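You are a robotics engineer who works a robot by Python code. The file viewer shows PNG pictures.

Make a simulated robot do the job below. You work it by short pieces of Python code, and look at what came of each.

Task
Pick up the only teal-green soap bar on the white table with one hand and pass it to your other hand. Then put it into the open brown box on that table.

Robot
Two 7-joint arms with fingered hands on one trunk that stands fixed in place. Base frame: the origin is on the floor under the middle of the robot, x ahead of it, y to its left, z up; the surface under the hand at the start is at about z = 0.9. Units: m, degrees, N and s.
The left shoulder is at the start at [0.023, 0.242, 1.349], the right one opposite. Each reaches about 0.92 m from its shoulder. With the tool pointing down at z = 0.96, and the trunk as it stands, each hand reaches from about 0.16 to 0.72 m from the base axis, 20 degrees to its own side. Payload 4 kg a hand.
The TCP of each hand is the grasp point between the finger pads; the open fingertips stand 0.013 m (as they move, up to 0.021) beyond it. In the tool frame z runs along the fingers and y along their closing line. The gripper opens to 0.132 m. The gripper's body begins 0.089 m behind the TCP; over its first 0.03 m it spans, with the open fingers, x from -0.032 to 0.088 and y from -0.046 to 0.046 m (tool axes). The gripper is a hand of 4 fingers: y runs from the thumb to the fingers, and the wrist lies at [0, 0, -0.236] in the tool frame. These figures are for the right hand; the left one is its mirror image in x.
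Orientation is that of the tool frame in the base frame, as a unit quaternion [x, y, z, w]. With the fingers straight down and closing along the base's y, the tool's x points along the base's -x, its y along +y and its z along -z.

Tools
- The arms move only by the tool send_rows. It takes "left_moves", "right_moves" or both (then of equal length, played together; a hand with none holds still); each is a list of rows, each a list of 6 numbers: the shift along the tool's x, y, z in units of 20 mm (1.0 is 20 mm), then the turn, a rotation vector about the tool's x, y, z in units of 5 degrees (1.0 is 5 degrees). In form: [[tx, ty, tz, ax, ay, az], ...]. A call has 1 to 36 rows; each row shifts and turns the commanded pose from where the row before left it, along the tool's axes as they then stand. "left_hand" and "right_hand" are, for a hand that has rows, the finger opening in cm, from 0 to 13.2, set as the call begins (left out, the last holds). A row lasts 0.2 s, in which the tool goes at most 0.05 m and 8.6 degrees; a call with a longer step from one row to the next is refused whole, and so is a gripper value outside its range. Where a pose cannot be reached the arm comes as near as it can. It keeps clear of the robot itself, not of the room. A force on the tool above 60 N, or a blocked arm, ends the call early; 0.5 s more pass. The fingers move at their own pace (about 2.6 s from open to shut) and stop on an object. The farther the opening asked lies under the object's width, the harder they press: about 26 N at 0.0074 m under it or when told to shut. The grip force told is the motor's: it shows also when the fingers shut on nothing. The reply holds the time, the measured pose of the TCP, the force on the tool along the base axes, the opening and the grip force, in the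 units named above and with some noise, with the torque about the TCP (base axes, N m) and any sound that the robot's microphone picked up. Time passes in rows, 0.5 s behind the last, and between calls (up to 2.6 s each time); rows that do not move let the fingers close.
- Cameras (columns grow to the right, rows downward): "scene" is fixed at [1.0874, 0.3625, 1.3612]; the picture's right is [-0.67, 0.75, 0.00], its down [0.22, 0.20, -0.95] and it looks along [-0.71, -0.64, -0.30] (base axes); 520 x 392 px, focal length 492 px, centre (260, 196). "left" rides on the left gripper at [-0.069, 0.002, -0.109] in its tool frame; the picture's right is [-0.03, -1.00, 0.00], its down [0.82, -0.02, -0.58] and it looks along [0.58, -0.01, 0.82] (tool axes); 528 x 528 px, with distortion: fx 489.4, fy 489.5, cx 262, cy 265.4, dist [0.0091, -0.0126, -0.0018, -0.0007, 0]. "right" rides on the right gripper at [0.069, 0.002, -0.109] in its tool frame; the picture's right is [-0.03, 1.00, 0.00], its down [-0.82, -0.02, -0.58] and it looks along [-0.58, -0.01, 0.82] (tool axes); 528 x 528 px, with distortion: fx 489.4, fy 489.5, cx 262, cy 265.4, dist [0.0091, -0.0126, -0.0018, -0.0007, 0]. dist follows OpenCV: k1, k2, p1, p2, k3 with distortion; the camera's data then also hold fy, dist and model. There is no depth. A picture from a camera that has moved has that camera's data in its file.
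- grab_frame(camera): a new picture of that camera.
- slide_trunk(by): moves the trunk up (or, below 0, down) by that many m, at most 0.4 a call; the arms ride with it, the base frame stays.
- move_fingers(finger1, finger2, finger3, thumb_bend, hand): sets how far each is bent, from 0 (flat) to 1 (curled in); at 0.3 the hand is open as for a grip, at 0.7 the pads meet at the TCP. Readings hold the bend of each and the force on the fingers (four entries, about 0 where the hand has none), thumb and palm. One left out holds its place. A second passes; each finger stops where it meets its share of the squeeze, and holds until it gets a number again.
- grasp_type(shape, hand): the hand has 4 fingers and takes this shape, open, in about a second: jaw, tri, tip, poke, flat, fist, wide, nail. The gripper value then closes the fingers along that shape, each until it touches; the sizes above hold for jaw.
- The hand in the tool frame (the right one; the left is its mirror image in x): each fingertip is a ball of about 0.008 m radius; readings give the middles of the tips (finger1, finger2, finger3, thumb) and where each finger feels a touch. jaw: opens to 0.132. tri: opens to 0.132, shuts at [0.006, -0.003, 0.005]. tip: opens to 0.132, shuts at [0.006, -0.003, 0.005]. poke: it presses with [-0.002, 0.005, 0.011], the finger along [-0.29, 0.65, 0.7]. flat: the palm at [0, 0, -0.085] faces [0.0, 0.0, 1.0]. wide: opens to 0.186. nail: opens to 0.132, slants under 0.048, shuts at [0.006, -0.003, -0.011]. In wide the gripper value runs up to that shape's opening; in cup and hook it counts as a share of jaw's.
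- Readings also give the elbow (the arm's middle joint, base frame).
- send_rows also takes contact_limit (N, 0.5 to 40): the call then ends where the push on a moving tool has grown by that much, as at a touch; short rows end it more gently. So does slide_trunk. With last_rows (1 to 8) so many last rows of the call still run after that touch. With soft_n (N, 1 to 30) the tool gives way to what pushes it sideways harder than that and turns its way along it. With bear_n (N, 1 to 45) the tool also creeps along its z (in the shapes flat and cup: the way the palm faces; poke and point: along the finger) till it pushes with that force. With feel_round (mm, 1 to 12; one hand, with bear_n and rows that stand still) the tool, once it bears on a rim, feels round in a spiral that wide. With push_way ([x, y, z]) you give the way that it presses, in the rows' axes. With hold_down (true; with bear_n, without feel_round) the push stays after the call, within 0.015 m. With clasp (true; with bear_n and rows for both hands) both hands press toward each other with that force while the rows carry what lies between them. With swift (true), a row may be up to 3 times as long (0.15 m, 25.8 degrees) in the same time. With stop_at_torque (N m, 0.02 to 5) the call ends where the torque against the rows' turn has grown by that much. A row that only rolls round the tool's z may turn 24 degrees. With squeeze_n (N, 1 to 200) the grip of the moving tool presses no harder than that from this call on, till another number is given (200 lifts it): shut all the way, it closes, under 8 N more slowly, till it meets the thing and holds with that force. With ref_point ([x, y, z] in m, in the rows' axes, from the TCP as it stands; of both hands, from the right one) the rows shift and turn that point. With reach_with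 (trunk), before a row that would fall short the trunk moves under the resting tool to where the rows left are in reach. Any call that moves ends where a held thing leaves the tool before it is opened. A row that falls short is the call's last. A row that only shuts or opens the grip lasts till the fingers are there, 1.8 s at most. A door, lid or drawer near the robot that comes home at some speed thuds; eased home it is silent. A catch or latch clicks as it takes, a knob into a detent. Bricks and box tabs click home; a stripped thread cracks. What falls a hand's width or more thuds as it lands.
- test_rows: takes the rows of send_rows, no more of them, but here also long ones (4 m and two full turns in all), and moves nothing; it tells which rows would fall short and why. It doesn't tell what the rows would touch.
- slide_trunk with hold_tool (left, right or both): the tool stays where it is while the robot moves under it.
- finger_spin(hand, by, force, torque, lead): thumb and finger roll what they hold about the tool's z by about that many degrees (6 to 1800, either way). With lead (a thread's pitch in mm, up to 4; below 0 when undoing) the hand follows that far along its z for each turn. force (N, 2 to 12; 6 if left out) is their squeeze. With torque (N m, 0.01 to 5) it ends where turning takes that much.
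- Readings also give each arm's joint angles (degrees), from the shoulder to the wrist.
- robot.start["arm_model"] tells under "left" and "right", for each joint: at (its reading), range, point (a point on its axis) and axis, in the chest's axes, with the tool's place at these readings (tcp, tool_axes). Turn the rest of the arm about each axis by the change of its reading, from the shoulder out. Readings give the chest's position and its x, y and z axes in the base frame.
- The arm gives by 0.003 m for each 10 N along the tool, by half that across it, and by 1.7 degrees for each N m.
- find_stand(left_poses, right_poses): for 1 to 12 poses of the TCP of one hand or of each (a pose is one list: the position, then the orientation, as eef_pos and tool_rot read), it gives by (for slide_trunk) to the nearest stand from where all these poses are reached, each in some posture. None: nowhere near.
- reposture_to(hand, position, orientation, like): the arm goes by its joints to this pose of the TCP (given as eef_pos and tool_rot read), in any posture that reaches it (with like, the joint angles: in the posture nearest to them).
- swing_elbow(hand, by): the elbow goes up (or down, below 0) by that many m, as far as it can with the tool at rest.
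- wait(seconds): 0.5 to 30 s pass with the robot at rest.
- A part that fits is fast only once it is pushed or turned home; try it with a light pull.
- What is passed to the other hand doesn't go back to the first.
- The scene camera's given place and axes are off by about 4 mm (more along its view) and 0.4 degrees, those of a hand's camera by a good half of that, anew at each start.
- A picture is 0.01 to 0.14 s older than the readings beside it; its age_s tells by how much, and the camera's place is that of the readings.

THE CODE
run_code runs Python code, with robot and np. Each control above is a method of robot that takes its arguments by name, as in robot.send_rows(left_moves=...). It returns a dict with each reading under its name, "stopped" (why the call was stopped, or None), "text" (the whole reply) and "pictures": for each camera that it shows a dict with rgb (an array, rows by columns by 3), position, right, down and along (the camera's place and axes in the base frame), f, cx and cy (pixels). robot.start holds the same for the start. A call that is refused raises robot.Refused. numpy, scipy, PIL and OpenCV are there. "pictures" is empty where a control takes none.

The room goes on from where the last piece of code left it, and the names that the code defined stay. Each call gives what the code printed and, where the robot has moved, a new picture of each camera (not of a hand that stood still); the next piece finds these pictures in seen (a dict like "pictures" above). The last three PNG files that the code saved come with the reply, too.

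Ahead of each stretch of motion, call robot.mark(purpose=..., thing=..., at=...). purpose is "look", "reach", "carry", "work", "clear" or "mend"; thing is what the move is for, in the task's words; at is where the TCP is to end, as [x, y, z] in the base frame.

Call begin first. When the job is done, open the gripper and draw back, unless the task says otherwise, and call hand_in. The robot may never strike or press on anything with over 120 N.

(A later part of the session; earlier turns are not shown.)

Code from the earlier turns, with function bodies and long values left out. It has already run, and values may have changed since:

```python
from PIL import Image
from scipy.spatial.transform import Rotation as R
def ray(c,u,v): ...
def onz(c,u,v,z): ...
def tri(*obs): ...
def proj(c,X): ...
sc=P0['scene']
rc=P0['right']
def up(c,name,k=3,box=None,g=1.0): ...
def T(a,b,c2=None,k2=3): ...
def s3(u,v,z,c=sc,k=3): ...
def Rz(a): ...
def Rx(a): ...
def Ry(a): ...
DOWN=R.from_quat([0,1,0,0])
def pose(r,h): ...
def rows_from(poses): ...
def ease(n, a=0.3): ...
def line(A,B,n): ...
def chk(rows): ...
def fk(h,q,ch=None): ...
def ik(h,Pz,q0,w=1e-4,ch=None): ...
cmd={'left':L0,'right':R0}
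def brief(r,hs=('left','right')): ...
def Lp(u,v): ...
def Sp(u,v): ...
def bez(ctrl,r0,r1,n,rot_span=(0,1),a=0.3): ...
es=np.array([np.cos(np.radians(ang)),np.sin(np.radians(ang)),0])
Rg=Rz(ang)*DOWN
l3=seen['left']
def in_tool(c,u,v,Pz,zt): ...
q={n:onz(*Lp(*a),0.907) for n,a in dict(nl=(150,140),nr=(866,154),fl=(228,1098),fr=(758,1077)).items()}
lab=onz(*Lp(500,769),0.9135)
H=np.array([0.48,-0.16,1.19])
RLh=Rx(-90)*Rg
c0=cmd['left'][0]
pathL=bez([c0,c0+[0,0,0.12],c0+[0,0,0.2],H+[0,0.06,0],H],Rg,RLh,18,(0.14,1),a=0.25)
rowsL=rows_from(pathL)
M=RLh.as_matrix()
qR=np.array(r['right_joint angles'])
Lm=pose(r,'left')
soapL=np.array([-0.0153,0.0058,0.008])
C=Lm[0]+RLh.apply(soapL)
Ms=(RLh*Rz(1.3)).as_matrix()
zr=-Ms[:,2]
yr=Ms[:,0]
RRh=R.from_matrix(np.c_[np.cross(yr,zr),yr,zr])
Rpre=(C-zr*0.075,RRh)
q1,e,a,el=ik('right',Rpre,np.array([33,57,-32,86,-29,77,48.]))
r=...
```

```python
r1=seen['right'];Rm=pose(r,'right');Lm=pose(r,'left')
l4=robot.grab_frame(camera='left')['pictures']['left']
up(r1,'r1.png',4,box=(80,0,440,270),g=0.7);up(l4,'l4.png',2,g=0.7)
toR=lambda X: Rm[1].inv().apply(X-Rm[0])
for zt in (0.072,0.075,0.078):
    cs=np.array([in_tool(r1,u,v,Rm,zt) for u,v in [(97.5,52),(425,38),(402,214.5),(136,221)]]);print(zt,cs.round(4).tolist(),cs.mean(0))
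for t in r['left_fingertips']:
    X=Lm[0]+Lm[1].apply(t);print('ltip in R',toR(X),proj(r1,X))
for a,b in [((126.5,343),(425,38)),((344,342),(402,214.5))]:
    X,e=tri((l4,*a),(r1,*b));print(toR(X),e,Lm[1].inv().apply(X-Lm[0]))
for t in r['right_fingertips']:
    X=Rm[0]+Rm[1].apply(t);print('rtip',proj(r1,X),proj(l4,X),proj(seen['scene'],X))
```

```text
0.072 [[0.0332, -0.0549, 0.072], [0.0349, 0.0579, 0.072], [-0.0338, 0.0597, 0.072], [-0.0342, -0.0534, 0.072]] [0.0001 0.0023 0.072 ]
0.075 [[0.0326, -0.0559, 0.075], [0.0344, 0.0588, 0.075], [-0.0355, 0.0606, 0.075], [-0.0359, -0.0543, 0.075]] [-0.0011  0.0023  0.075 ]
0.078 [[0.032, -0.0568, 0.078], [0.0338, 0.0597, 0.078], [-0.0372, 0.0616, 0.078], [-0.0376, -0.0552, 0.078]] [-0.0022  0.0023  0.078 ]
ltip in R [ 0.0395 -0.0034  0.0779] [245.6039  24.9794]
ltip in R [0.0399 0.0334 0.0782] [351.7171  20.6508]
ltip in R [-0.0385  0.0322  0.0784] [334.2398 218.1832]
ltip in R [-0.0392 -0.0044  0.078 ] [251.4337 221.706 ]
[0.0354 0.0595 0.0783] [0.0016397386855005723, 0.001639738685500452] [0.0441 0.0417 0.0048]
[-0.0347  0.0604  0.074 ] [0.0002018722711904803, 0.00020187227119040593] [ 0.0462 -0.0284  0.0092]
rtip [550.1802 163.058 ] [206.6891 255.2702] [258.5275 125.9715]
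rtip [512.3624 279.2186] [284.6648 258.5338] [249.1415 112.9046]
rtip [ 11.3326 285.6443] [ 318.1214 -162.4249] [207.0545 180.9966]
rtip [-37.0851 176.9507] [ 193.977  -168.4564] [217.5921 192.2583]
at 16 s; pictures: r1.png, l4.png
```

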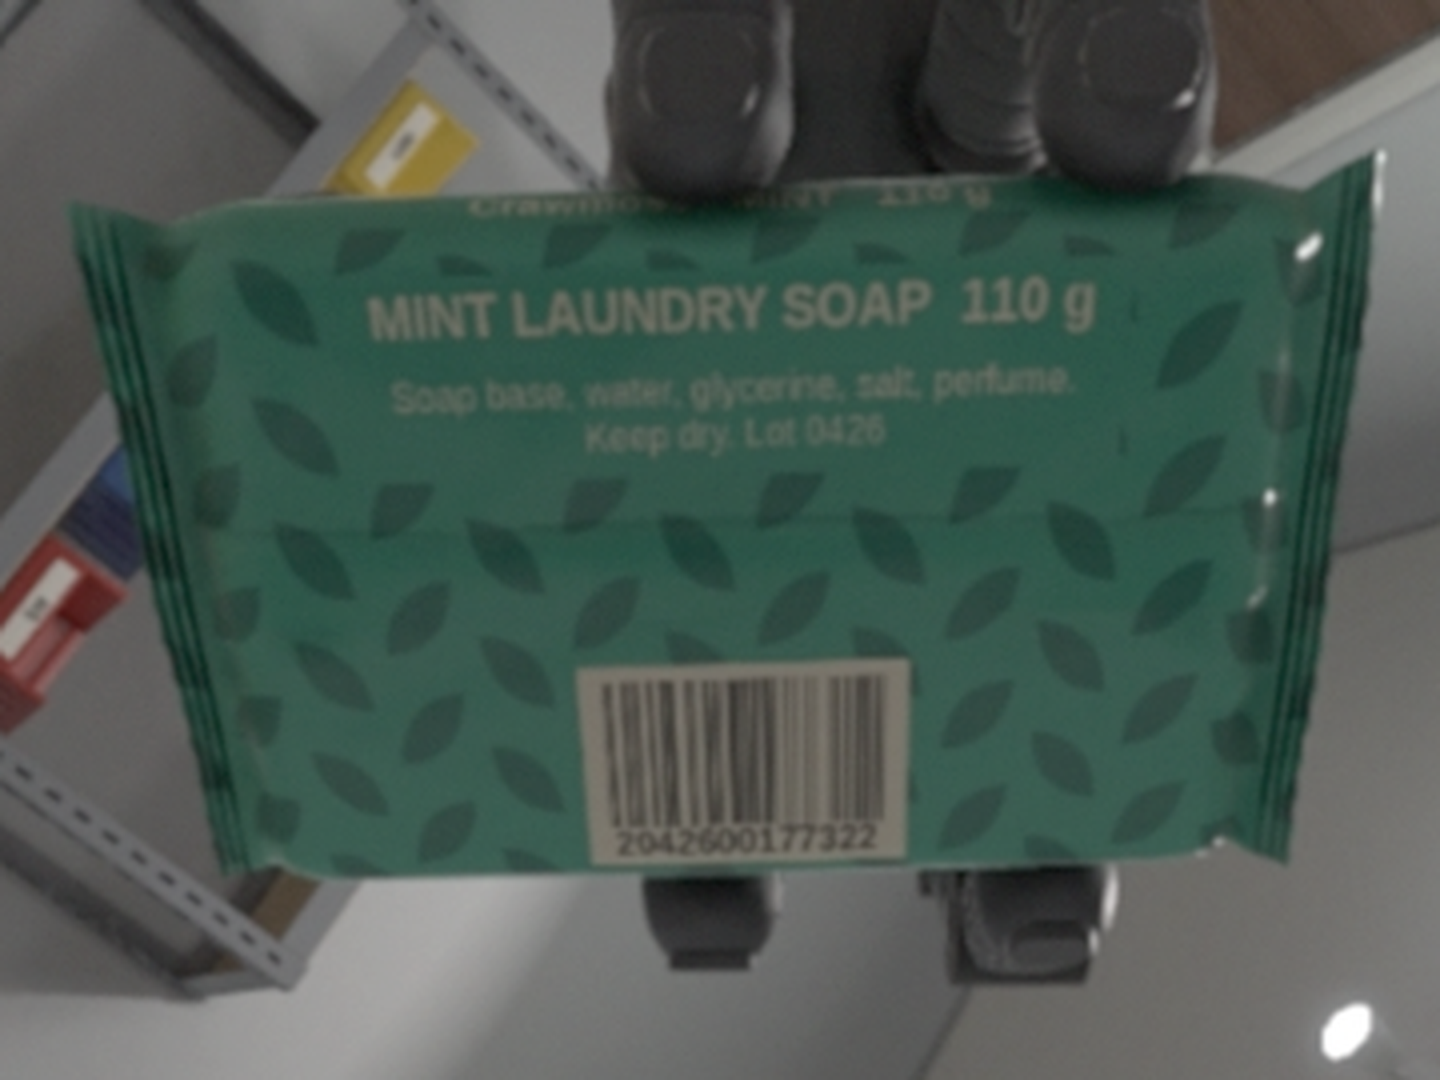

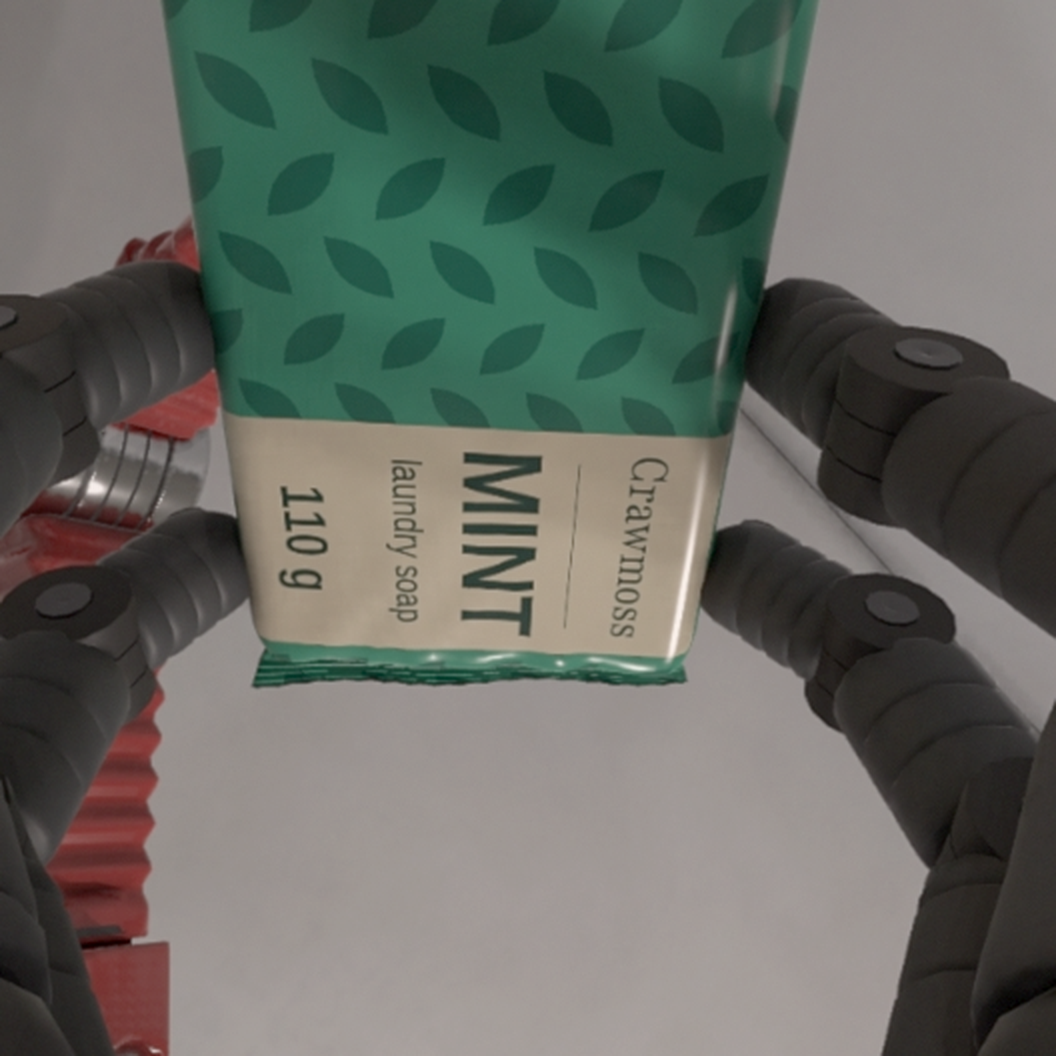

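```python
Rt=(Rpre[0]+RRh.apply([-0.0003,0.0008,0.077]),RRh)
robot.mark(purpose='reach',thing='teal-green soap bar',at=[float(x) for x in Rt[0]])
r=robot.send_rows(right_moves=rows_from(line(Rpre,Rt,6)));cmd['right']=Rt
brief(r)
l5=robot.grab_frame(camera='left')['pictures']['left']
up(l5,'l5.png',2,g=0.7);up(seen['scene'],'s5.png',6,box=(170,90,370,240),g=0.6)
```

```text
t 17.5 stopped None
left pos [0.4785, -0.1598, 1.1901] rot [0.271, -0.653, 0.654, 0.27] F [0.4, 1.2, -1.0] M [0.03, 0.0, 0.0] w 0.0595 grip 19.6
   ff [18.1, 17.9, 17.1, 0.0, 18.0, 0.0] tips [[-0.0188, 0.0448, 0.0052], [0.018, 0.0458, 0.0049], [0.018, -0.0327, 0.0048], [-0.0185, -0.0339, 0.0053]] q [46.1, 18.3, -54.9, 94.2, -64.9, 36.9, -17.5] elbow [0.2795, 0.3303, 1.1217]
right pos [0.4844, -0.1658, 1.1763] rot [-0.276, 0.651, 0.651, 0.276] F [0.1, 0.4, 0.6] M [0.01, 0.03, 0.05] w 0.1316 grip 0.0
   ff [0.0, 0.0, 0.0, 0.1, 0.1, 0.1] tips [[0.0181, 0.0739, 0.0052], [-0.0182, 0.0743, 0.0052], [-0.0179, -0.074, 0.0064], [0.0181, -0.074, 0.0048]] q [33.5, 50.8, -34.9, 92.0, -34.4, 67.2, 49.8] elbow [0.1699, -0.506, 1.1647]
at 18 s; pictures: scene, right, l5.png, s5.png
```

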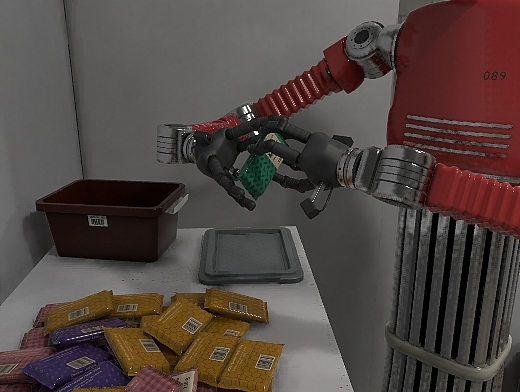

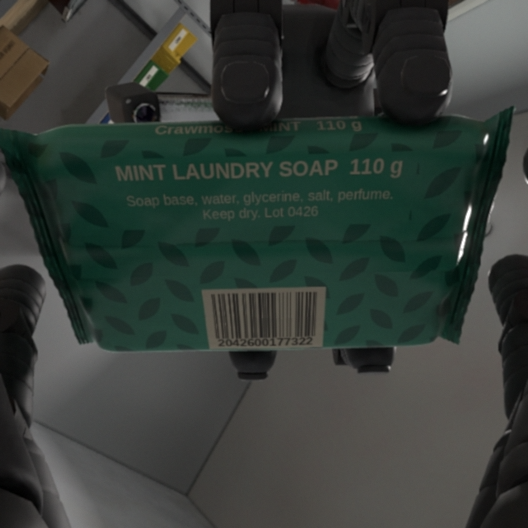

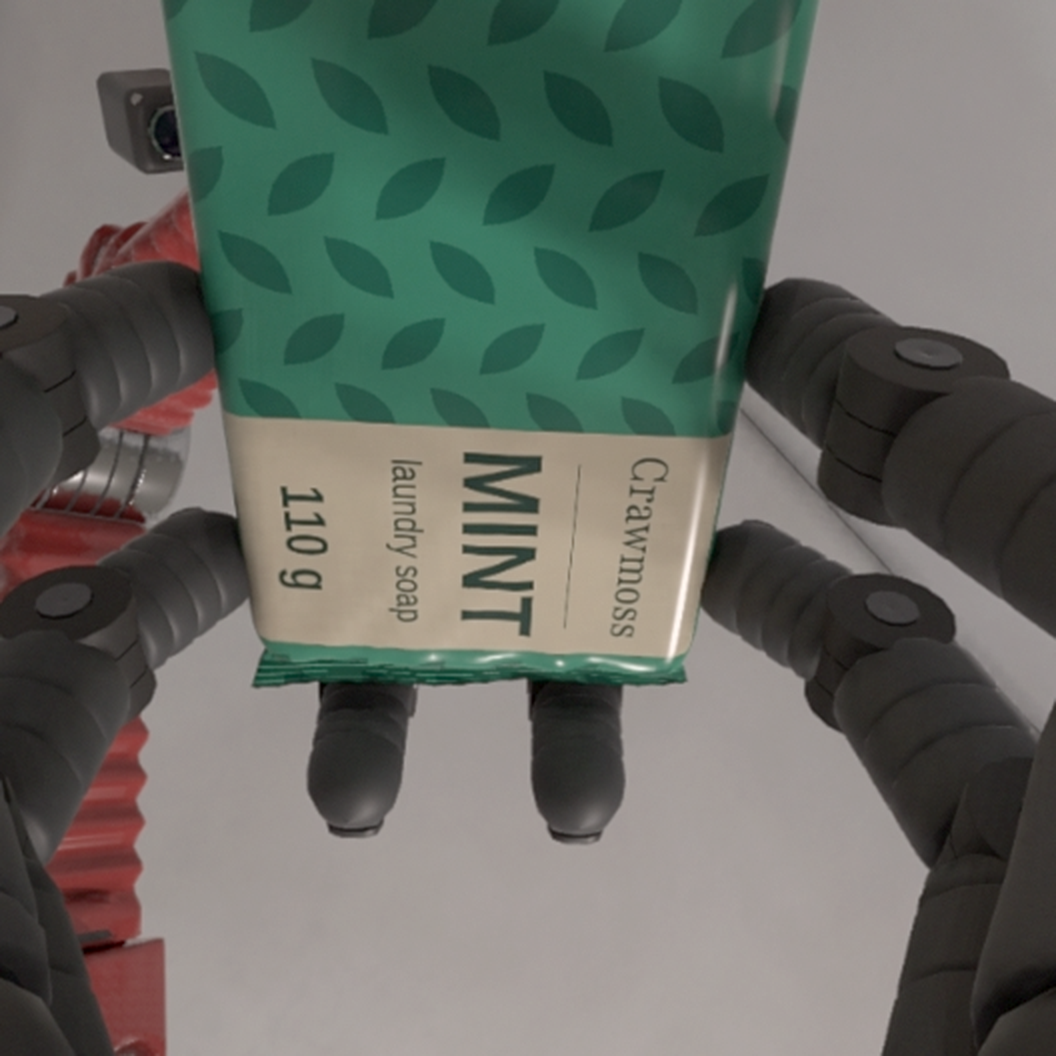

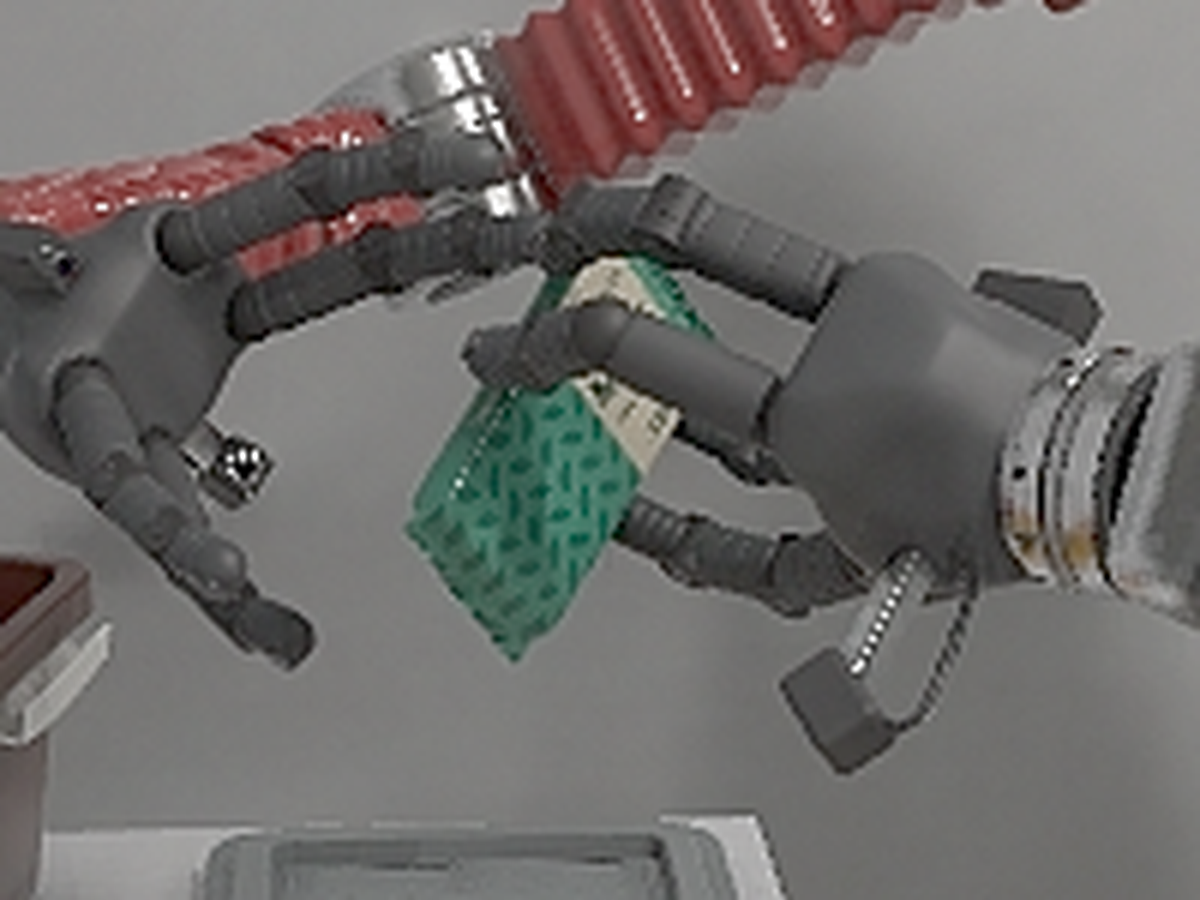

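```python
r=robot.send_rows(right_moves=[[0,0,0,0,0,0]]*5,right_hand=0,squeeze_n=18)
print(r['text'])
l6=robot.grab_frame(camera='left')['pictures']['left']
up(l6,'l6.png',2,g=0.7);up(r['pictures']['scene'],'s6.png',6,box=(170,90,370,240),g=0.6)
```

```text
time_s: 19.7
left_eef_pos: [0.4785, -0.16, 1.1901]
left_tool_rot: [-0.271, 0.653, -0.653, -0.27]
left_contact_force: [-1.0, -0.9, -1.2]
left_mean force: [-0.07, -0.26, -1.06]
left_moment: [0.06, -0.03, 0.0]
left_width: 0.0595
left_grip_force: 19.5
left_shape: jaw
left_bend: [0.48, 0.47, 0.55, 0.54]
left_finger forces: [18.0, 18.0, 16.9, 0.0, 18.0, 0.0]
left_fingertips: [[-0.0188, 0.0448, 0.0052], [0.018, 0.0458, 0.0049], [0.018, -0.0327, 0.0048], [-0.0185, -0.0339, 0.0053]]
left_touch: [[-0.019, 0.0406, 0.0059], [0.0194, 0.0412, 0.0058], [0.0184, -0.0281, 0.0055], [-0.0192, -0.0292, 0.0051]]
left_joint angles: [46.2, 18.3, -55.0, 94.2, -65.0, 36.9, -17.4]
left_elbow: [0.2811, 0.3287, 1.1238]
right_eef_pos: [0.4844, -0.1658, 1.1762]
right_tool_rot: [-0.277, 0.652, 0.65, 0.275]
right_contact_force: [0.2, 1.7, -0.6]
right_mean force: [0.08, 0.4, -0.18]
right_moment: [-0.06, 0.02, 0.01]
right_width: 0.1107
right_grip_force: 17.6
right_shape: jaw
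right_bend: [0.38, 0.38, 0.37, 0.36]
right_finger forces: [16.8, 16.6, 17.2, 0.0, 17.2, 0.0]
right_fingertips: [[0.0177, 0.0615, 0.0058], [-0.0177, 0.0616, 0.0067], [-0.0186, -0.0623, 0.0059], [0.0182, -0.0627, 0.0062]]
right_touch: [[0.0172, 0.0587, -0.0009], [-0.0177, 0.0579, -0.0008], [-0.0182, -0.0585, -0.0005], [0.0185, -0.058, -0.0003]]
right_joint angles: [33.5, 50.8, -34.9, 92.0, -34.4, 67.1, 49.9]
right_elbow: [0.1699, -0.506, 1.1647]
right joints allow a turn about the tool's z of: [140.0, -240.0]
trunk travel left (down, up): [-0.575, 0.18]
chest position: [0.0045, 0.0004, 1.3492]
chest axes: [[0.9999, -0.0001, -0.0109], [0.0001, 1.0, 0.0001], [0.0109, -0.0001, 0.9999]]
Traceback (most recent call last):
  File "code18", line 5, in <module>
    up(l6,'l6.png',2,g=0.7);up(r['pictures']['scene'],'s6.png',6,box=(170,90,370,240),g=0.6)
                               ~~~~~~~~~~~~~^^^^^^^^^
KeyError: 'scene'
at 20 s; pictures: scene, right, l6.png
```

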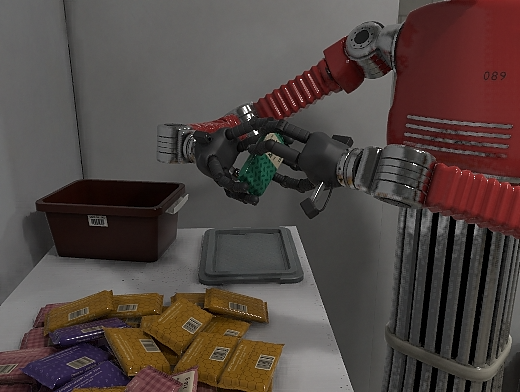

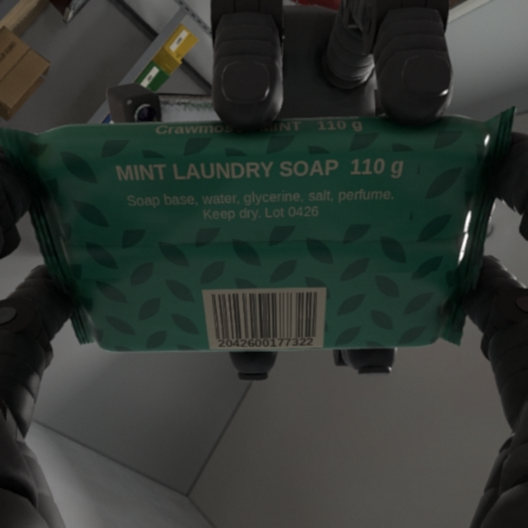

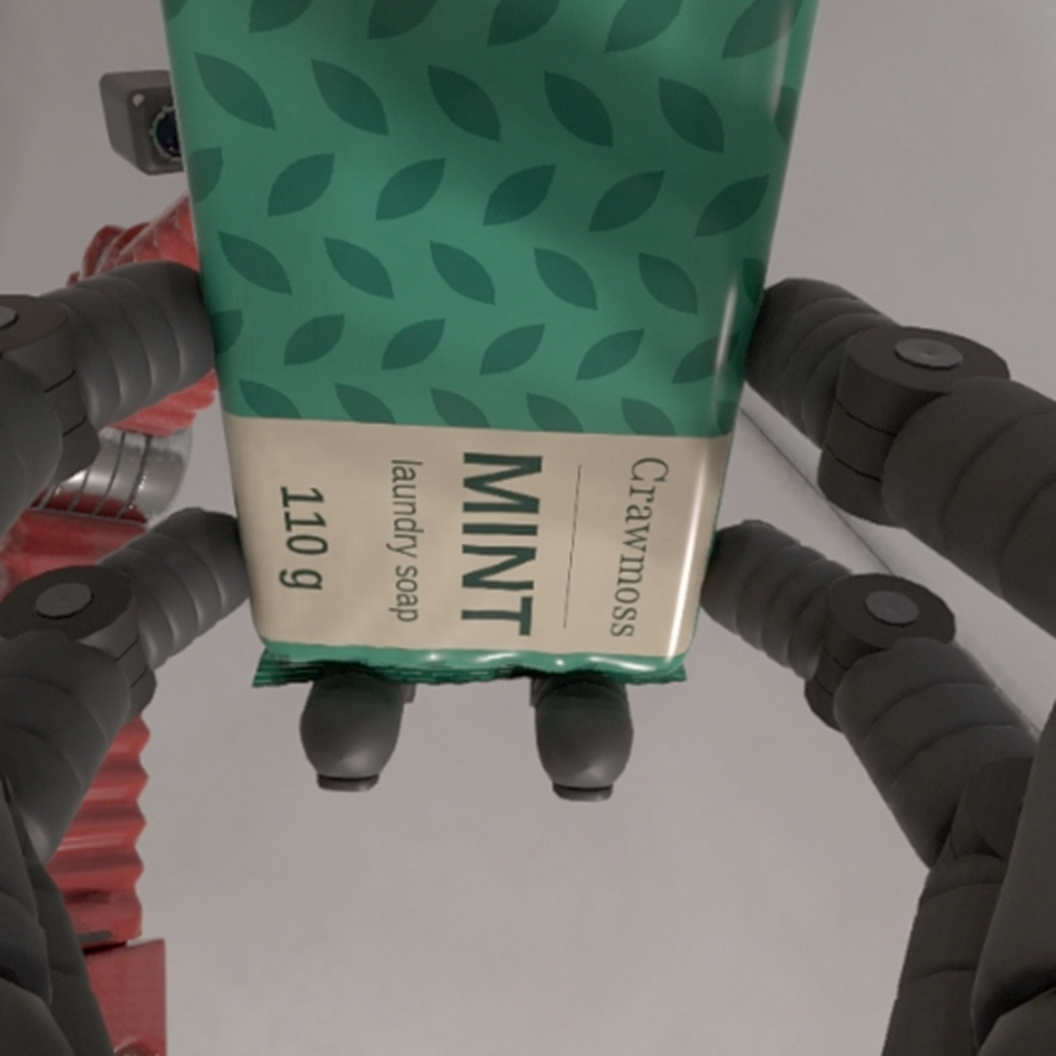

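```python
Lback=(cmd['left'][0]-RLh.apply([0,0,0.13]),RLh)
robot.mark(purpose='clear',thing='teal-green soap bar',at=[float(x) for x in Lback[0]])
rows=[[0,0,0,0,0,0]]*3+rows_from(line(cmd['left'],Lback,7))
r=robot.send_rows(left_moves=rows,left_hand=11.0);cmd['left']=Lback
print(r['text'])
Rbox=Rz(32)*DOWN
B=np.array([0.507,-0.603,1.075])
c0=cmd['right'][0]
pathR=bez([c0,c0+[0,-0.2,0.02],np.r_[B[:2],1.22],np.r_[B[:2],1.17],B],RRh,Rbox,18,(0.0,0.8),a=0.25)
rowsR=rows_from(pathR);print(chk(rowsR))
hand_pts=np.array([[x,y,z] for x in(-.035,.035) for y in (-.085,.085) for z in (-.06,.014)]+[[.088,y,z] for y in(-.02,.02) for z in (-.089,-.125)])
for p,o in pathR: 
    W=p+o.apply(hand_pts);print(p,'lowest',W[W[:,2].argmin()])
print(robot.test_rows(right_moves=rowsR+rows_from(line(pathR[-1],(np.r_[B[:2],0.91],Rbox),8)))['text'])
```

```text
time_s: 23.7
left_eef_pos: [0.4787, -0.0297, 1.192]
left_tool_rot: [0.271, -0.653, 0.654, 0.27]
left_contact_force: [-0.1, -0.3, -0.2]
left_moment: [-0.04, -0.01, -0.03]
left_width: 0.1117
left_grip_force: 0.0
left_shape: jaw
left_bend: [0.37, 0.37, 0.37, 0.36]
left_finger forces: [0.0, 0.0, 0.0, 0.0, 0.0, 0.0]
left_fingertips: [[-0.018, 0.0631, 0.0043], [0.0175, 0.0626, 0.0046], [0.0178, -0.0631, 0.0064], [-0.0179, -0.0624, 0.0051]]
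left_joint angles: [39.5, 32.8, -44.5, 100.6, -54.7, 47.0, -23.5]
left_elbow: [0.2366, 0.4196, 1.1235]
right_eef_pos: [0.4844, -0.1661, 1.1762]
right_tool_rot: [-0.275, 0.652, 0.65, 0.276]
right_contact_force: [0.3, -0.1, 0.1]
right_moment: [0.01, 0.0, -0.01]
right_width: 0.1106
right_grip_force: 17.6
right_shape: jaw
right_bend: [0.38, 0.38, 0.37, 0.36]
right_finger forces: [16.7, 16.3, 17.2, 0.1, 17.2, 0.1]
right_fingertips: [[0.0177, 0.0615, 0.0058], [-0.0177, 0.0616, 0.0067], [-0.0186, -0.0623, 0.0059], [0.0182, -0.0627, 0.0062]]
right_touch: [[0.018, 0.0582, -0.0007], [-0.018, 0.0578, -0.0009], [-0.0178, -0.0586, 0.0001], [0.0187, -0.0588, -0.0012]]
right_joint angles: [33.4, 50.8, -34.8, 92.0, -34.3, 67.2, 49.8]
right_elbow: [0.1699, -0.506, 1.1647]
left joints allow a turn about the tool's z of: [160.0, -280.0]
trunk travel left (down, up): [-0.575, 0.18]
chest position: [0.0045, 0.0004, 1.3492]
chest axes: [[0.9999, 0.0, -0.0109], [0.0, 1.0, 0.0001], [0.0109, -0.0001, 0.9999]]
(18, np.float64(0.035), np.float64(7.7))
[ 0.4847 -0.1658  1.1759] lowest [ 0.5217 -0.2258  1.0918]
[ 0.4847 -0.1718  1.1765] lowest [ 0.5215 -0.1599  1.092 ]
[ 0.4848 -0.1893  1.1783] lowest [ 0.521  -0.1832  1.0928]
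[ 0.4852 -0.2159  1.1809] lowest [ 0.5203 -0.2191  1.0949]
[ 0.4859 -0.2487  1.184 ] lowest [ 0.5195 -0.263   1.0985]
[ 0.487  -0.2835  1.1871] lowest [ 0.5189 -0.3096  1.1038]
[ 0.4884 -0.3184  1.19  ] lowest [ 0.5184 -0.3557  1.1103]
[ 0.49   -0.3533  1.1923] lowest [ 0.5181 -0.4013  1.1179]
[ 0.4918 -0.3882  1.1941] lowest [ 0.5179 -0.4461  1.1262]
[ 0.4938 -0.4231  1.1951] lowest [ 0.5178 -0.4899  1.135 ]
[ 0.496  -0.4581  1.1948] lowest [ 0.5179 -0.5326  1.1437]
[ 0.4983 -0.4929  1.1927] lowest [ 0.5183 -0.5739  1.1516]
[ 0.5008 -0.5274  1.1876] lowest [ 0.5188 -0.6135  1.1572]
[ 0.5034 -0.5605  1.1768] lowest [ 0.5195 -0.6501  1.1578]
[ 0.5057 -0.5877  1.1554] lowest [ 0.5804 -0.6412  1.1414]
[ 0.5067 -0.6001  1.1252] lowest [ 0.5815 -0.6537  1.1112]
[ 0.507  -0.6027  1.0986] lowest [ 0.5817 -0.6563  1.0846]
[ 0.507  -0.603   1.0811] lowest [ 0.5817 -0.6565  1.0671]
[ 0.507 -0.603  1.075] lowest [ 0.5817 -0.6565  1.061 ]
every row is in reach
right fingertips at the last pose, as now bent (base frame): [[0.459, -0.56, 0.904], [0.49, -0.541, 0.904], [0.555, -0.646, 0.904], [0.525, -0.666, 0.904]]
at 24 s; pictures: scene, left
```

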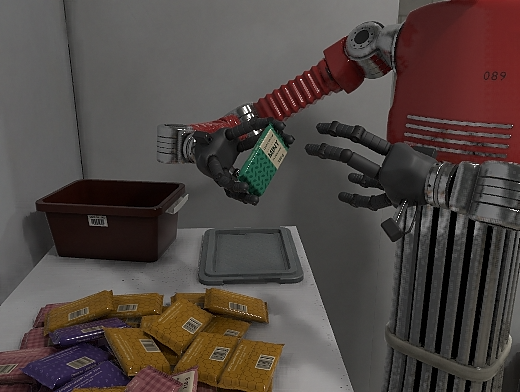

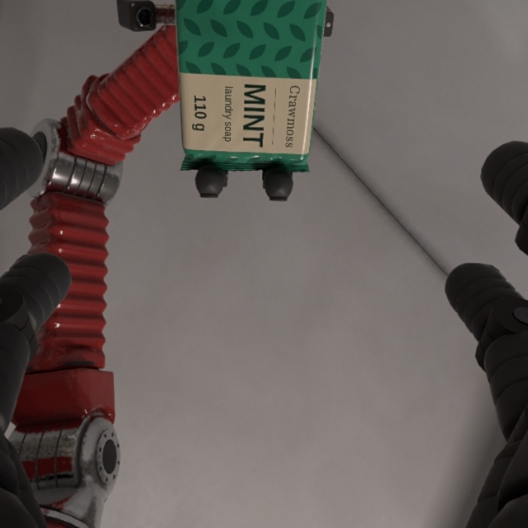

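```python
robot.mark(purpose='carry',thing='teal-green soap bar',at=[float(B[0]),float(B[1]),0.92])
r=robot.send_rows(right_moves=rowsR);cmd['right']=pathR[-1]
brief(r,['right']);print(r.get('right_touch'))
```

```text
t 27.7 stopped None
right pos [0.508, -0.603, 1.0746] rot [-0.275, 0.961, -0.001, 0.002] F [-0.6, 0.4, -0.6] M [-0.01, 0.01, 0.0] w 0.1105 grip 18.2
   ff [17.0, 16.4, 17.1, 0.1, 16.8, 0.1] tips [[0.0177, 0.0615, 0.0058], [-0.0177, 0.0616, 0.0067], [-0.0186, -0.0623, 0.0059], [0.0182, -0.0627, 0.0062]] q [64.8, 65.7, -55.9, 66.3, -103.7, 94.9, 54.9] elbow [0.1819, -0.5538, 1.2913]
[[0.0184, 0.0582, -0.0009], [-0.0182, 0.0574, -0.001], [-0.0185, -0.0583, -0.0005], [0.018, -0.0578, -0.0004]]
at 28 s; pictures: scene, right
```

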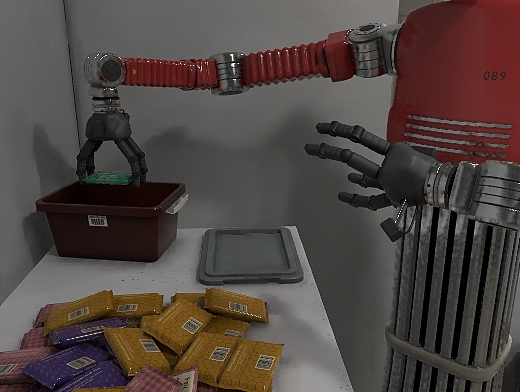

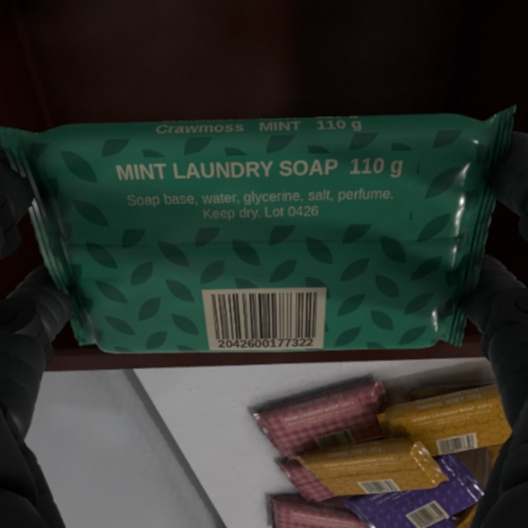

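```python
r2=seen['right'];Rm=pose(r,'right')
av=np.mean([robot.grab_frame(camera='right')['pictures']['right']['rgb'].astype(float) for i in range(5)],0)
ra=dict(r2);ra['rgb']=av.astype(np.uint8);up(ra,'r2.png',2,g=0.45)
up(seen['scene'],'s7.png',6,box=(20,90,220,270),g=0.55)
toR=lambda X: Rm[1].inv().apply(X-Rm[0])
for z in (1.015,1.025,1.035):
    print(z,'outer edge now',toR(onz(r2,60,370,z)),toR(onz(r2,470,357,z)),' at start',toR(s3(640,672,z,rc)),toR(s3(110,1003,z,rc)))
for z in (1.03,1.035,1.04):
    print(z,'inner near-side',toR(s3(590,655,z,rc)),toR(s3(150,900,z,rc)),'inner cam-side',toR(s3(75,52,z,rc)),toR(s3(0,108,z,rc)),'short',toR(s3(170,80,z,rc)),toR(s3(590,570,z,rc)))
```

```text
1.015 outer edge now [-0.1132 -0.1047  0.0603] [-0.1093  0.0996  0.0597]  at start [-0.0922  0.1101  0.0596] [-0.0979 -0.1251  0.0603]
1.025 outer edge now [-0.1024 -0.0985  0.0502] [-0.0988  0.0938  0.0496]  at start [-0.088   0.1143  0.0495] [-0.0935 -0.1147  0.0503]
1.035 outer edge now [-0.0917 -0.0923  0.0402] [-0.0883  0.088   0.0396]  at start [-0.0838  0.1185  0.0395] [-0.0891 -0.1044  0.0402]
1.03 inner near-side [-0.0736  0.1079  0.0445] [-0.0676 -0.0644  0.045 ] inner cam-side [0.1111 0.1067 0.0439] [0.1127 0.0835 0.044 ] short [0.0955 0.1201 0.0439] [-0.0525  0.1242  0.0444]
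1.035 inner near-side [-0.0717  0.1101  0.0395] [-0.0657 -0.0598  0.04  ] inner cam-side [0.1105 0.1089 0.0389] [0.112 0.086 0.039] short [0.0951 0.1222 0.0389] [-0.0509  0.1262  0.0394]
1.04 inner near-side [-0.0697  0.1123  0.0345] [-0.0638 -0.0553  0.035 ] inner cam-side [0.1099 0.1111 0.0339] [0.1114 0.0885 0.034 ] short [0.0947 0.1242 0.0339] [-0.0492  0.1282  0.0344]
at 28 s; pictures: r2.png, s7.png
```

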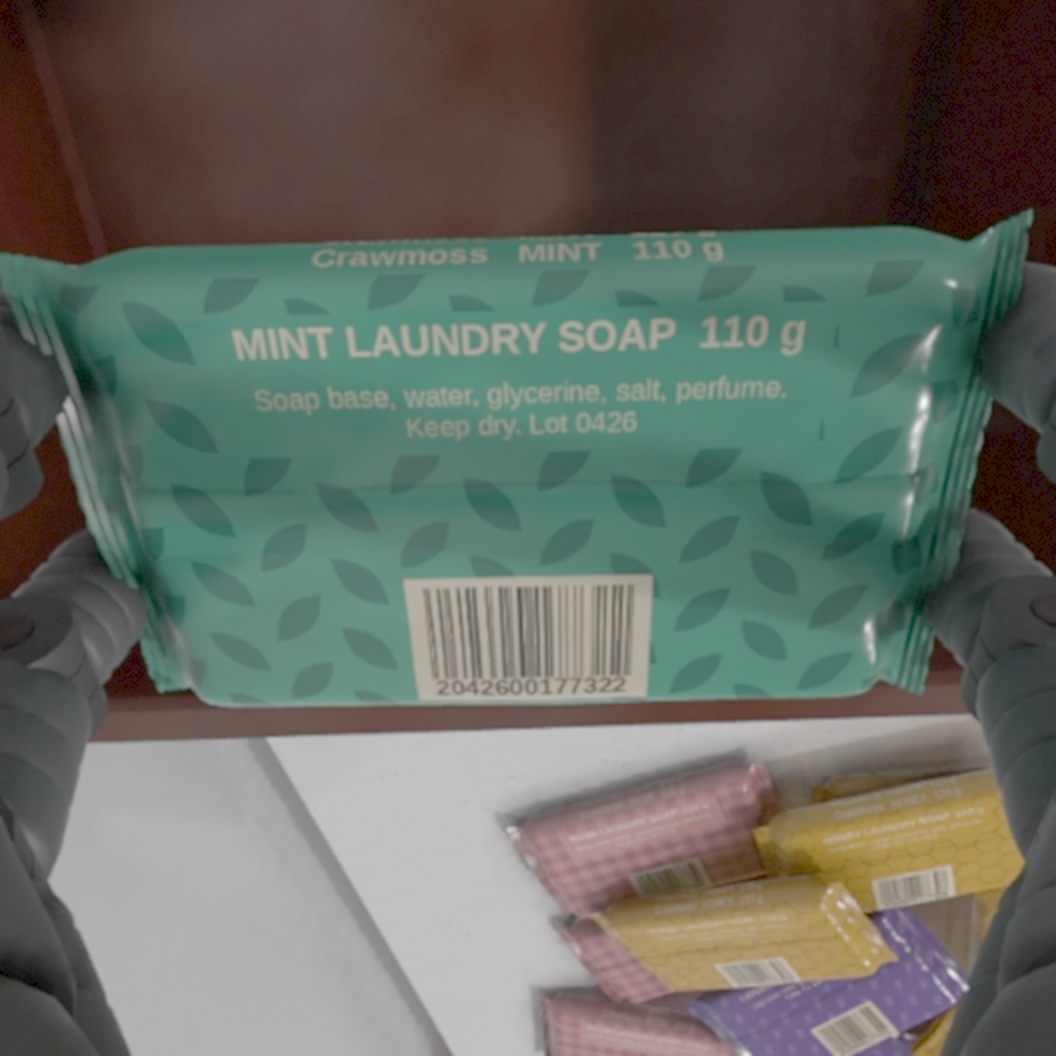

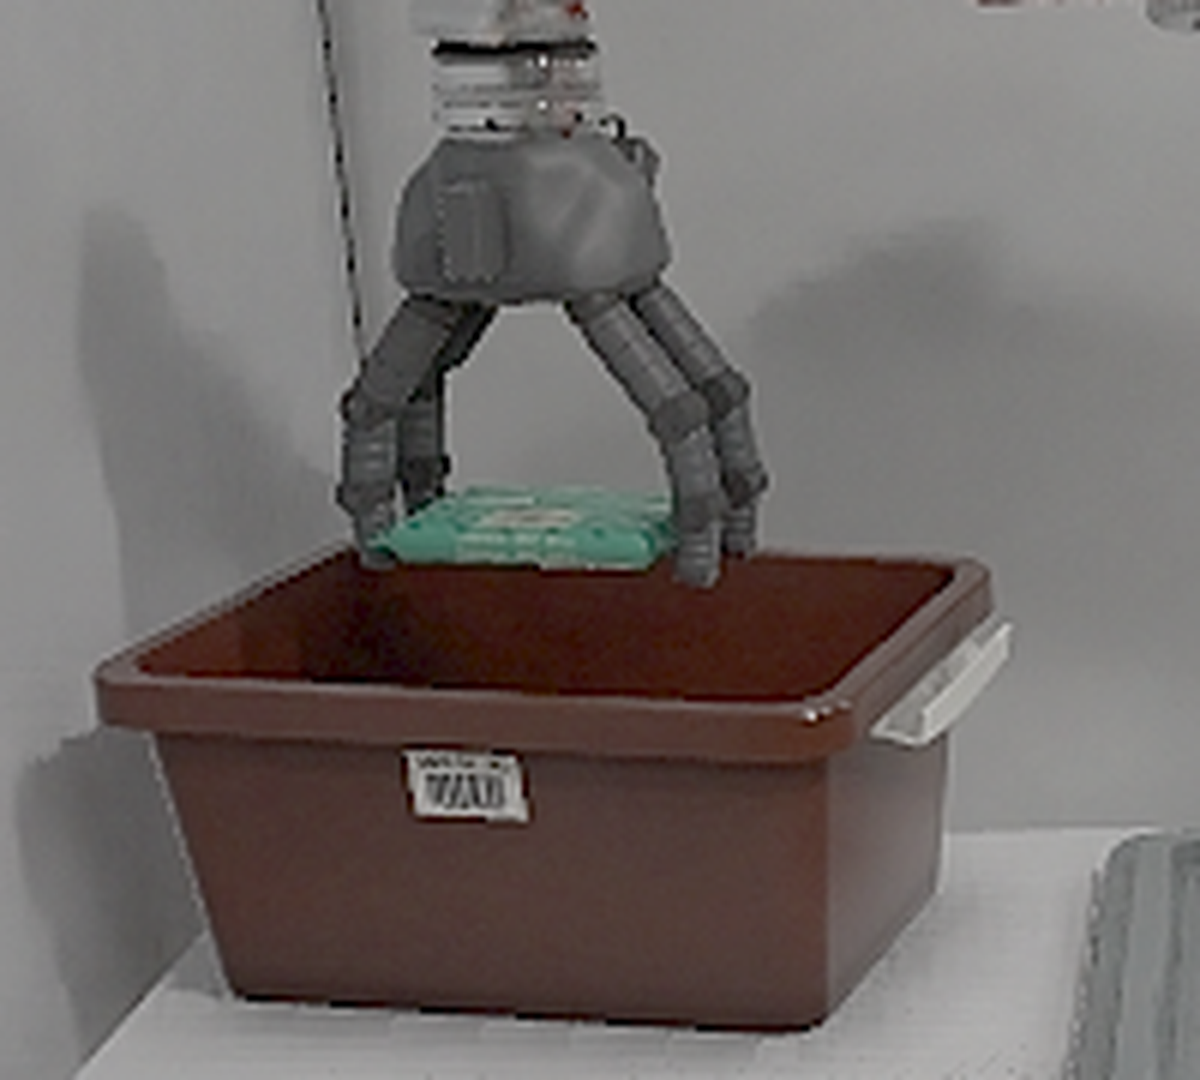

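```python
B1=(np.r_[B[:2],0.938],Rbox)
r=robot.send_rows(right_moves=rows_from(line(cmd['right'],B1,8)));cmd['right']=B1
brief(r,['right'])
if r['stopped'] is None and max(abs(np.array(r['right_contact_force'])))<4:
    r=robot.send_rows(right_moves=[[0,0,0.15,0,0,0]]*10,contact_limit=2.5)
    print(r['text'])
```

```text
t 29.7 stopped None
right pos [0.505, -0.6034, 0.937] rot [-0.275, 0.961, -0.001, 0.001] F [-0.5, 0.0, -1.2] M [-0.02, -0.01, 0.01] w 0.1102 grip 17.7
   ff [17.3, 16.3, 17.6, 0.1, 16.6, 0.0] tips [[0.0177, 0.0615, 0.0058], [-0.0177, 0.0616, 0.0067], [-0.0186, -0.0623, 0.0059], [0.0182, -0.0627, 0.0062]] q [53.5, 60.1, -58.3, 57.3, -104.1, 79.3, 51.5] elbow [0.1893, -0.5367, 1.2432]
time_s: 31.9
left_eef_pos: [0.4786, -0.0297, 1.192]
left_tool_rot: [0.272, -0.652, 0.655, 0.27]
left_contact_force: [0.7, 0.2, 0.5]
left_moment: [-0.03, -0.07, -0.03]
left_width: 0.1117
left_grip_force: 0.0
left_shape: jaw
left_bend: [0.37, 0.37, 0.37, 0.36]
left_finger forces: [0.0, 0.1, 0.0, 0.1, 0.1, 0.1]
left_fingertips: [[-0.018, 0.0631, 0.0043], [0.0175, 0.0626, 0.0046], [0.0178, -0.0631, 0.0064], [-0.0179, -0.0624, 0.0051]]
left_joint angles: [39.6, 32.8, -44.6, 100.6, -54.7, 47.0, -23.5]
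left_elbow: [0.2366, 0.4196, 1.1235]
right_eef_pos: [0.5064, -0.6022, 0.9175]
right_tool_rot: [-0.275, 0.961, 0.0, 0.001]
right_contact_force: [0.1, 0.7, -0.1]
right_moment: [0.09, 0.02, -0.02]
right_width: 0.1102
right_grip_force: 18.6
right_shape: jaw
right_bend: [0.38, 0.38, 0.37, 0.37]
right_finger forces: [17.6, 17.0, 17.5, 0.0, 16.4, 0.0]
right_fingertips: [[0.0177, 0.0615, 0.0058], [-0.0177, 0.0616, 0.0067], [-0.0186, -0.0623, 0.0059], [0.0182, -0.0627, 0.0062]]
right_touch: [[0.0183, 0.0583, -0.0004], [-0.0174, 0.0582, 0.0003], [-0.018, -0.0583, 0.0002], [0.0177, -0.0587, -0.0002]]
right_joint angles: [52.4, 58.5, -58.5, 54.4, -104.2, 77.2, 50.3]
right_elbow: [0.1944, -0.5312, 1.2342]
right joints allow a turn about the tool's z of: [120.0, -220.0]
trunk travel left (down, up): [-0.575, 0.18]
chest position: [0.0043, 0.0007, 1.3492]
chest axes: [[0.9999, 0.0, -0.0107], [0.0, 1.0, -0.0002], [0.0107, 0.0002, 0.9999]]
stopped in row 9 (right hand): the force on the tool changed by as much as was asked; the commanded pose now lies on the row's line, as far along as the tool got
at 32 s; pictures: scene, right
```

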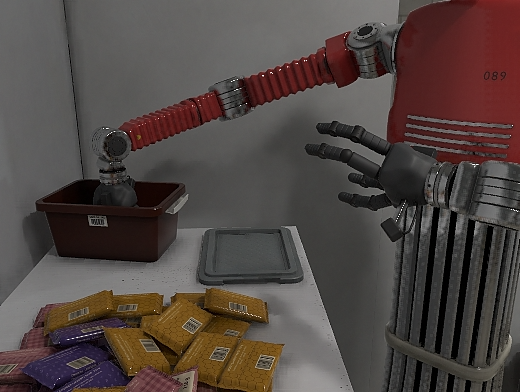

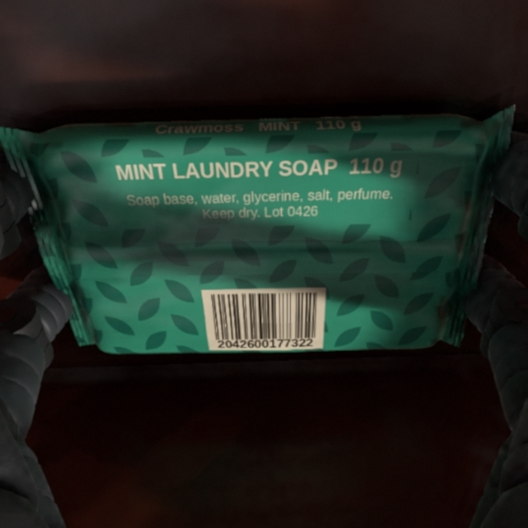

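```python
robot.mark(purpose='clear',thing='teal-green soap bar',at=[0.506,-0.602,1.13])
r=robot.send_rows(right_moves=[[0,0,-0.04,0,0,0]]+[[0,0,0,0,0,0]]*3,right_hand=13.2)
print(r['text'])
```

```text
time_s: 33.9
left_eef_pos: [0.4787, -0.0299, 1.1921]
left_tool_rot: [0.272, -0.652, 0.655, 0.27]
left_contact_force: [0.0, -0.5, 0.5]
left_mean force: [-0.1, -0.12, 0.04]
left_moment: [-0.01, 0.01, 0.01]
left_width: 0.1117
left_grip_force: 0.0
left_shape: jaw
left_bend: [0.37, 0.37, 0.37, 0.36]
left_finger forces: [0.1, 0.1, 0.0, 0.0, 0.1, 0.1]
left_fingertips: [[-0.018, 0.0631, 0.0043], [0.0175, 0.0626, 0.0046], [0.0178, -0.0631, 0.0064], [-0.0179, -0.0624, 0.0051]]
left_joint angles: [39.6, 32.8, -44.6, 100.6, -54.7, 47.0, -23.4]
left_elbow: [0.2366, 0.4196, 1.1235]
right_eef_pos: [0.5065, -0.6026, 0.9175]
right_tool_rot: [-0.275, 0.961, -0.001, 0.002]
right_contact_force: [-0.9, -0.3, -0.2]
right_mean force: [-0.32, -0.25, -0.1]
right_moment: [-0.02, 0.0, 0.0]
right_width: 0.1318
right_grip_force: 0.1
right_shape: jaw
right_bend: [0.3, 0.3, 0.3, 0.3]
right_finger forces: [0.1, 0.1, 0.0, 0.1, 0.0, 0.0]
right_fingertips: [[0.018, 0.0738, 0.0048], [-0.018, 0.0741, 0.0045], [-0.0178, -0.0741, 0.0051], [0.0184, -0.0741, 0.0049]]
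right_joint angles: [52.4, 58.5, -58.6, 54.6, -104.3, 77.2, 50.4]
right_elbow: [0.1959, -0.5283, 1.2332]
right joints allow a turn about the tool's z of: [120.0, -220.0]
trunk travel left (down, up): [-0.575, 0.18]
chest position: [0.0044, 0.0004, 1.3493]
chest axes: [[0.9999, 0.0, -0.0108], [0.0, 1.0, 0.0], [0.0108, 0.0, 0.9999]]
at 34 s; pictures: scene, right
```

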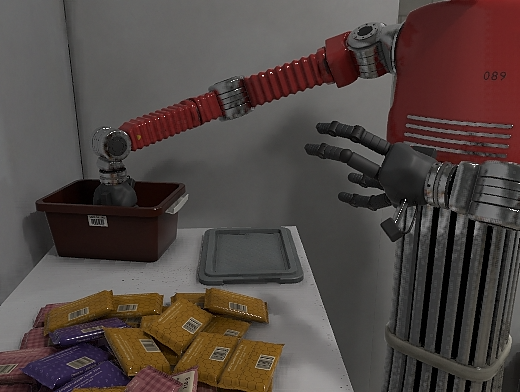

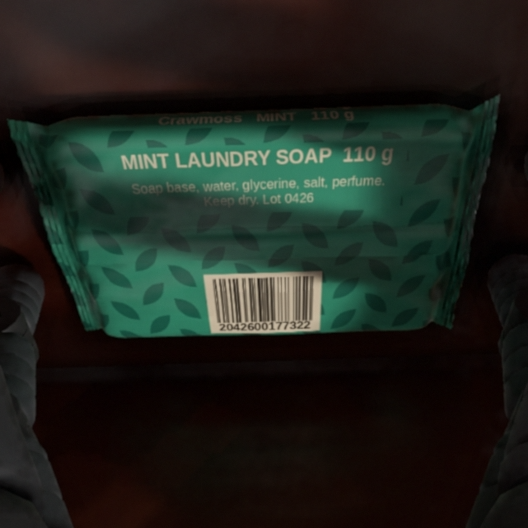

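```python
c0=np.array([0.5065,-0.6026,0.918]);E=np.array([0.465,-0.60,1.16])
path=bez([c0,c0+[0,0,0.17],c0+[0,0,0.2],c0+[0,0,0.21],E],Rbox,Rbox,10)
for p,_ in path: print(p)
robot.mark(purpose='clear',thing='open brown box',at=[float(x) for x in E])
r=robot.send_rows(right_moves=rows_from(path))
brief(r)
sf=robot.grab_frame(camera='scene')['pictures']['scene']
a=np.hstack([sc['rgb'][160:,:380],sf['rgb'][160:,:380]])
Image.fromarray(a).resize((a.shape[1]*2,a.shape[0]*2),Image.LANCZOS).save('cmp.png')
```

```text
[ 0.5065 -0.6026  0.918 ]
[ 0.5065 -0.6026  0.9264]
[ 0.5065 -0.6026  0.9495]
[ 0.5065 -0.6026  0.9811]
[ 0.5065 -0.6026  1.0137]
[ 0.5063 -0.6026  1.0463]
[ 0.5057 -0.6025  1.079 ]
[ 0.5025 -0.6024  1.1114]
[ 0.4886 -0.6015  1.1392]
[ 0.4716 -0.6004  1.1548]
[ 0.465 -0.6    1.16 ]
t 36.3 stopped None
left pos [0.4787, -0.03, 1.1921] rot [0.272, -0.651, 0.655, 0.269] F [-1.2, -0.8, 0.1] M [-0.02, 0.03, 0.01] w 0.1117 grip 0.0
   ff [0.0, 0.1, 0.0, 0.0, 0.0, 0.0] tips [[-0.018, 0.0631, 0.0043], [0.0175, 0.0626, 0.0046], [0.0178, -0.0631, 0.0064], [-0.0179, -0.0624, 0.0051]] q [39.6, 32.8, -44.5, 100.6, -54.7, 47.0, -23.5] elbow [0.2366, 0.4196, 1.1235]
right pos [0.4655, -0.5996, 1.1599] rot [-0.275, 0.961, -0.002, 0.002] F [0.0, -0.2, -1.1] M [0.0, -0.01, -0.03] w 0.1318 grip 0.0
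   ff [0.0, 0.1, 0.0, 0.0, 0.1, 0.0] tips [[0.018, 0.0738, 0.0048], [-0.018, 0.0741, 0.0045], [-0.0178, -0.0741, 0.0051], [0.0184, -0.0741, 0.0049]] q [68.5, 73.2, -52.2, 77.5, -100.1, 104.4, 58.9] elbow [0.1505, -0.5724, 1.3177]
at 36 s; pictures: scene, right, cmp.png
```

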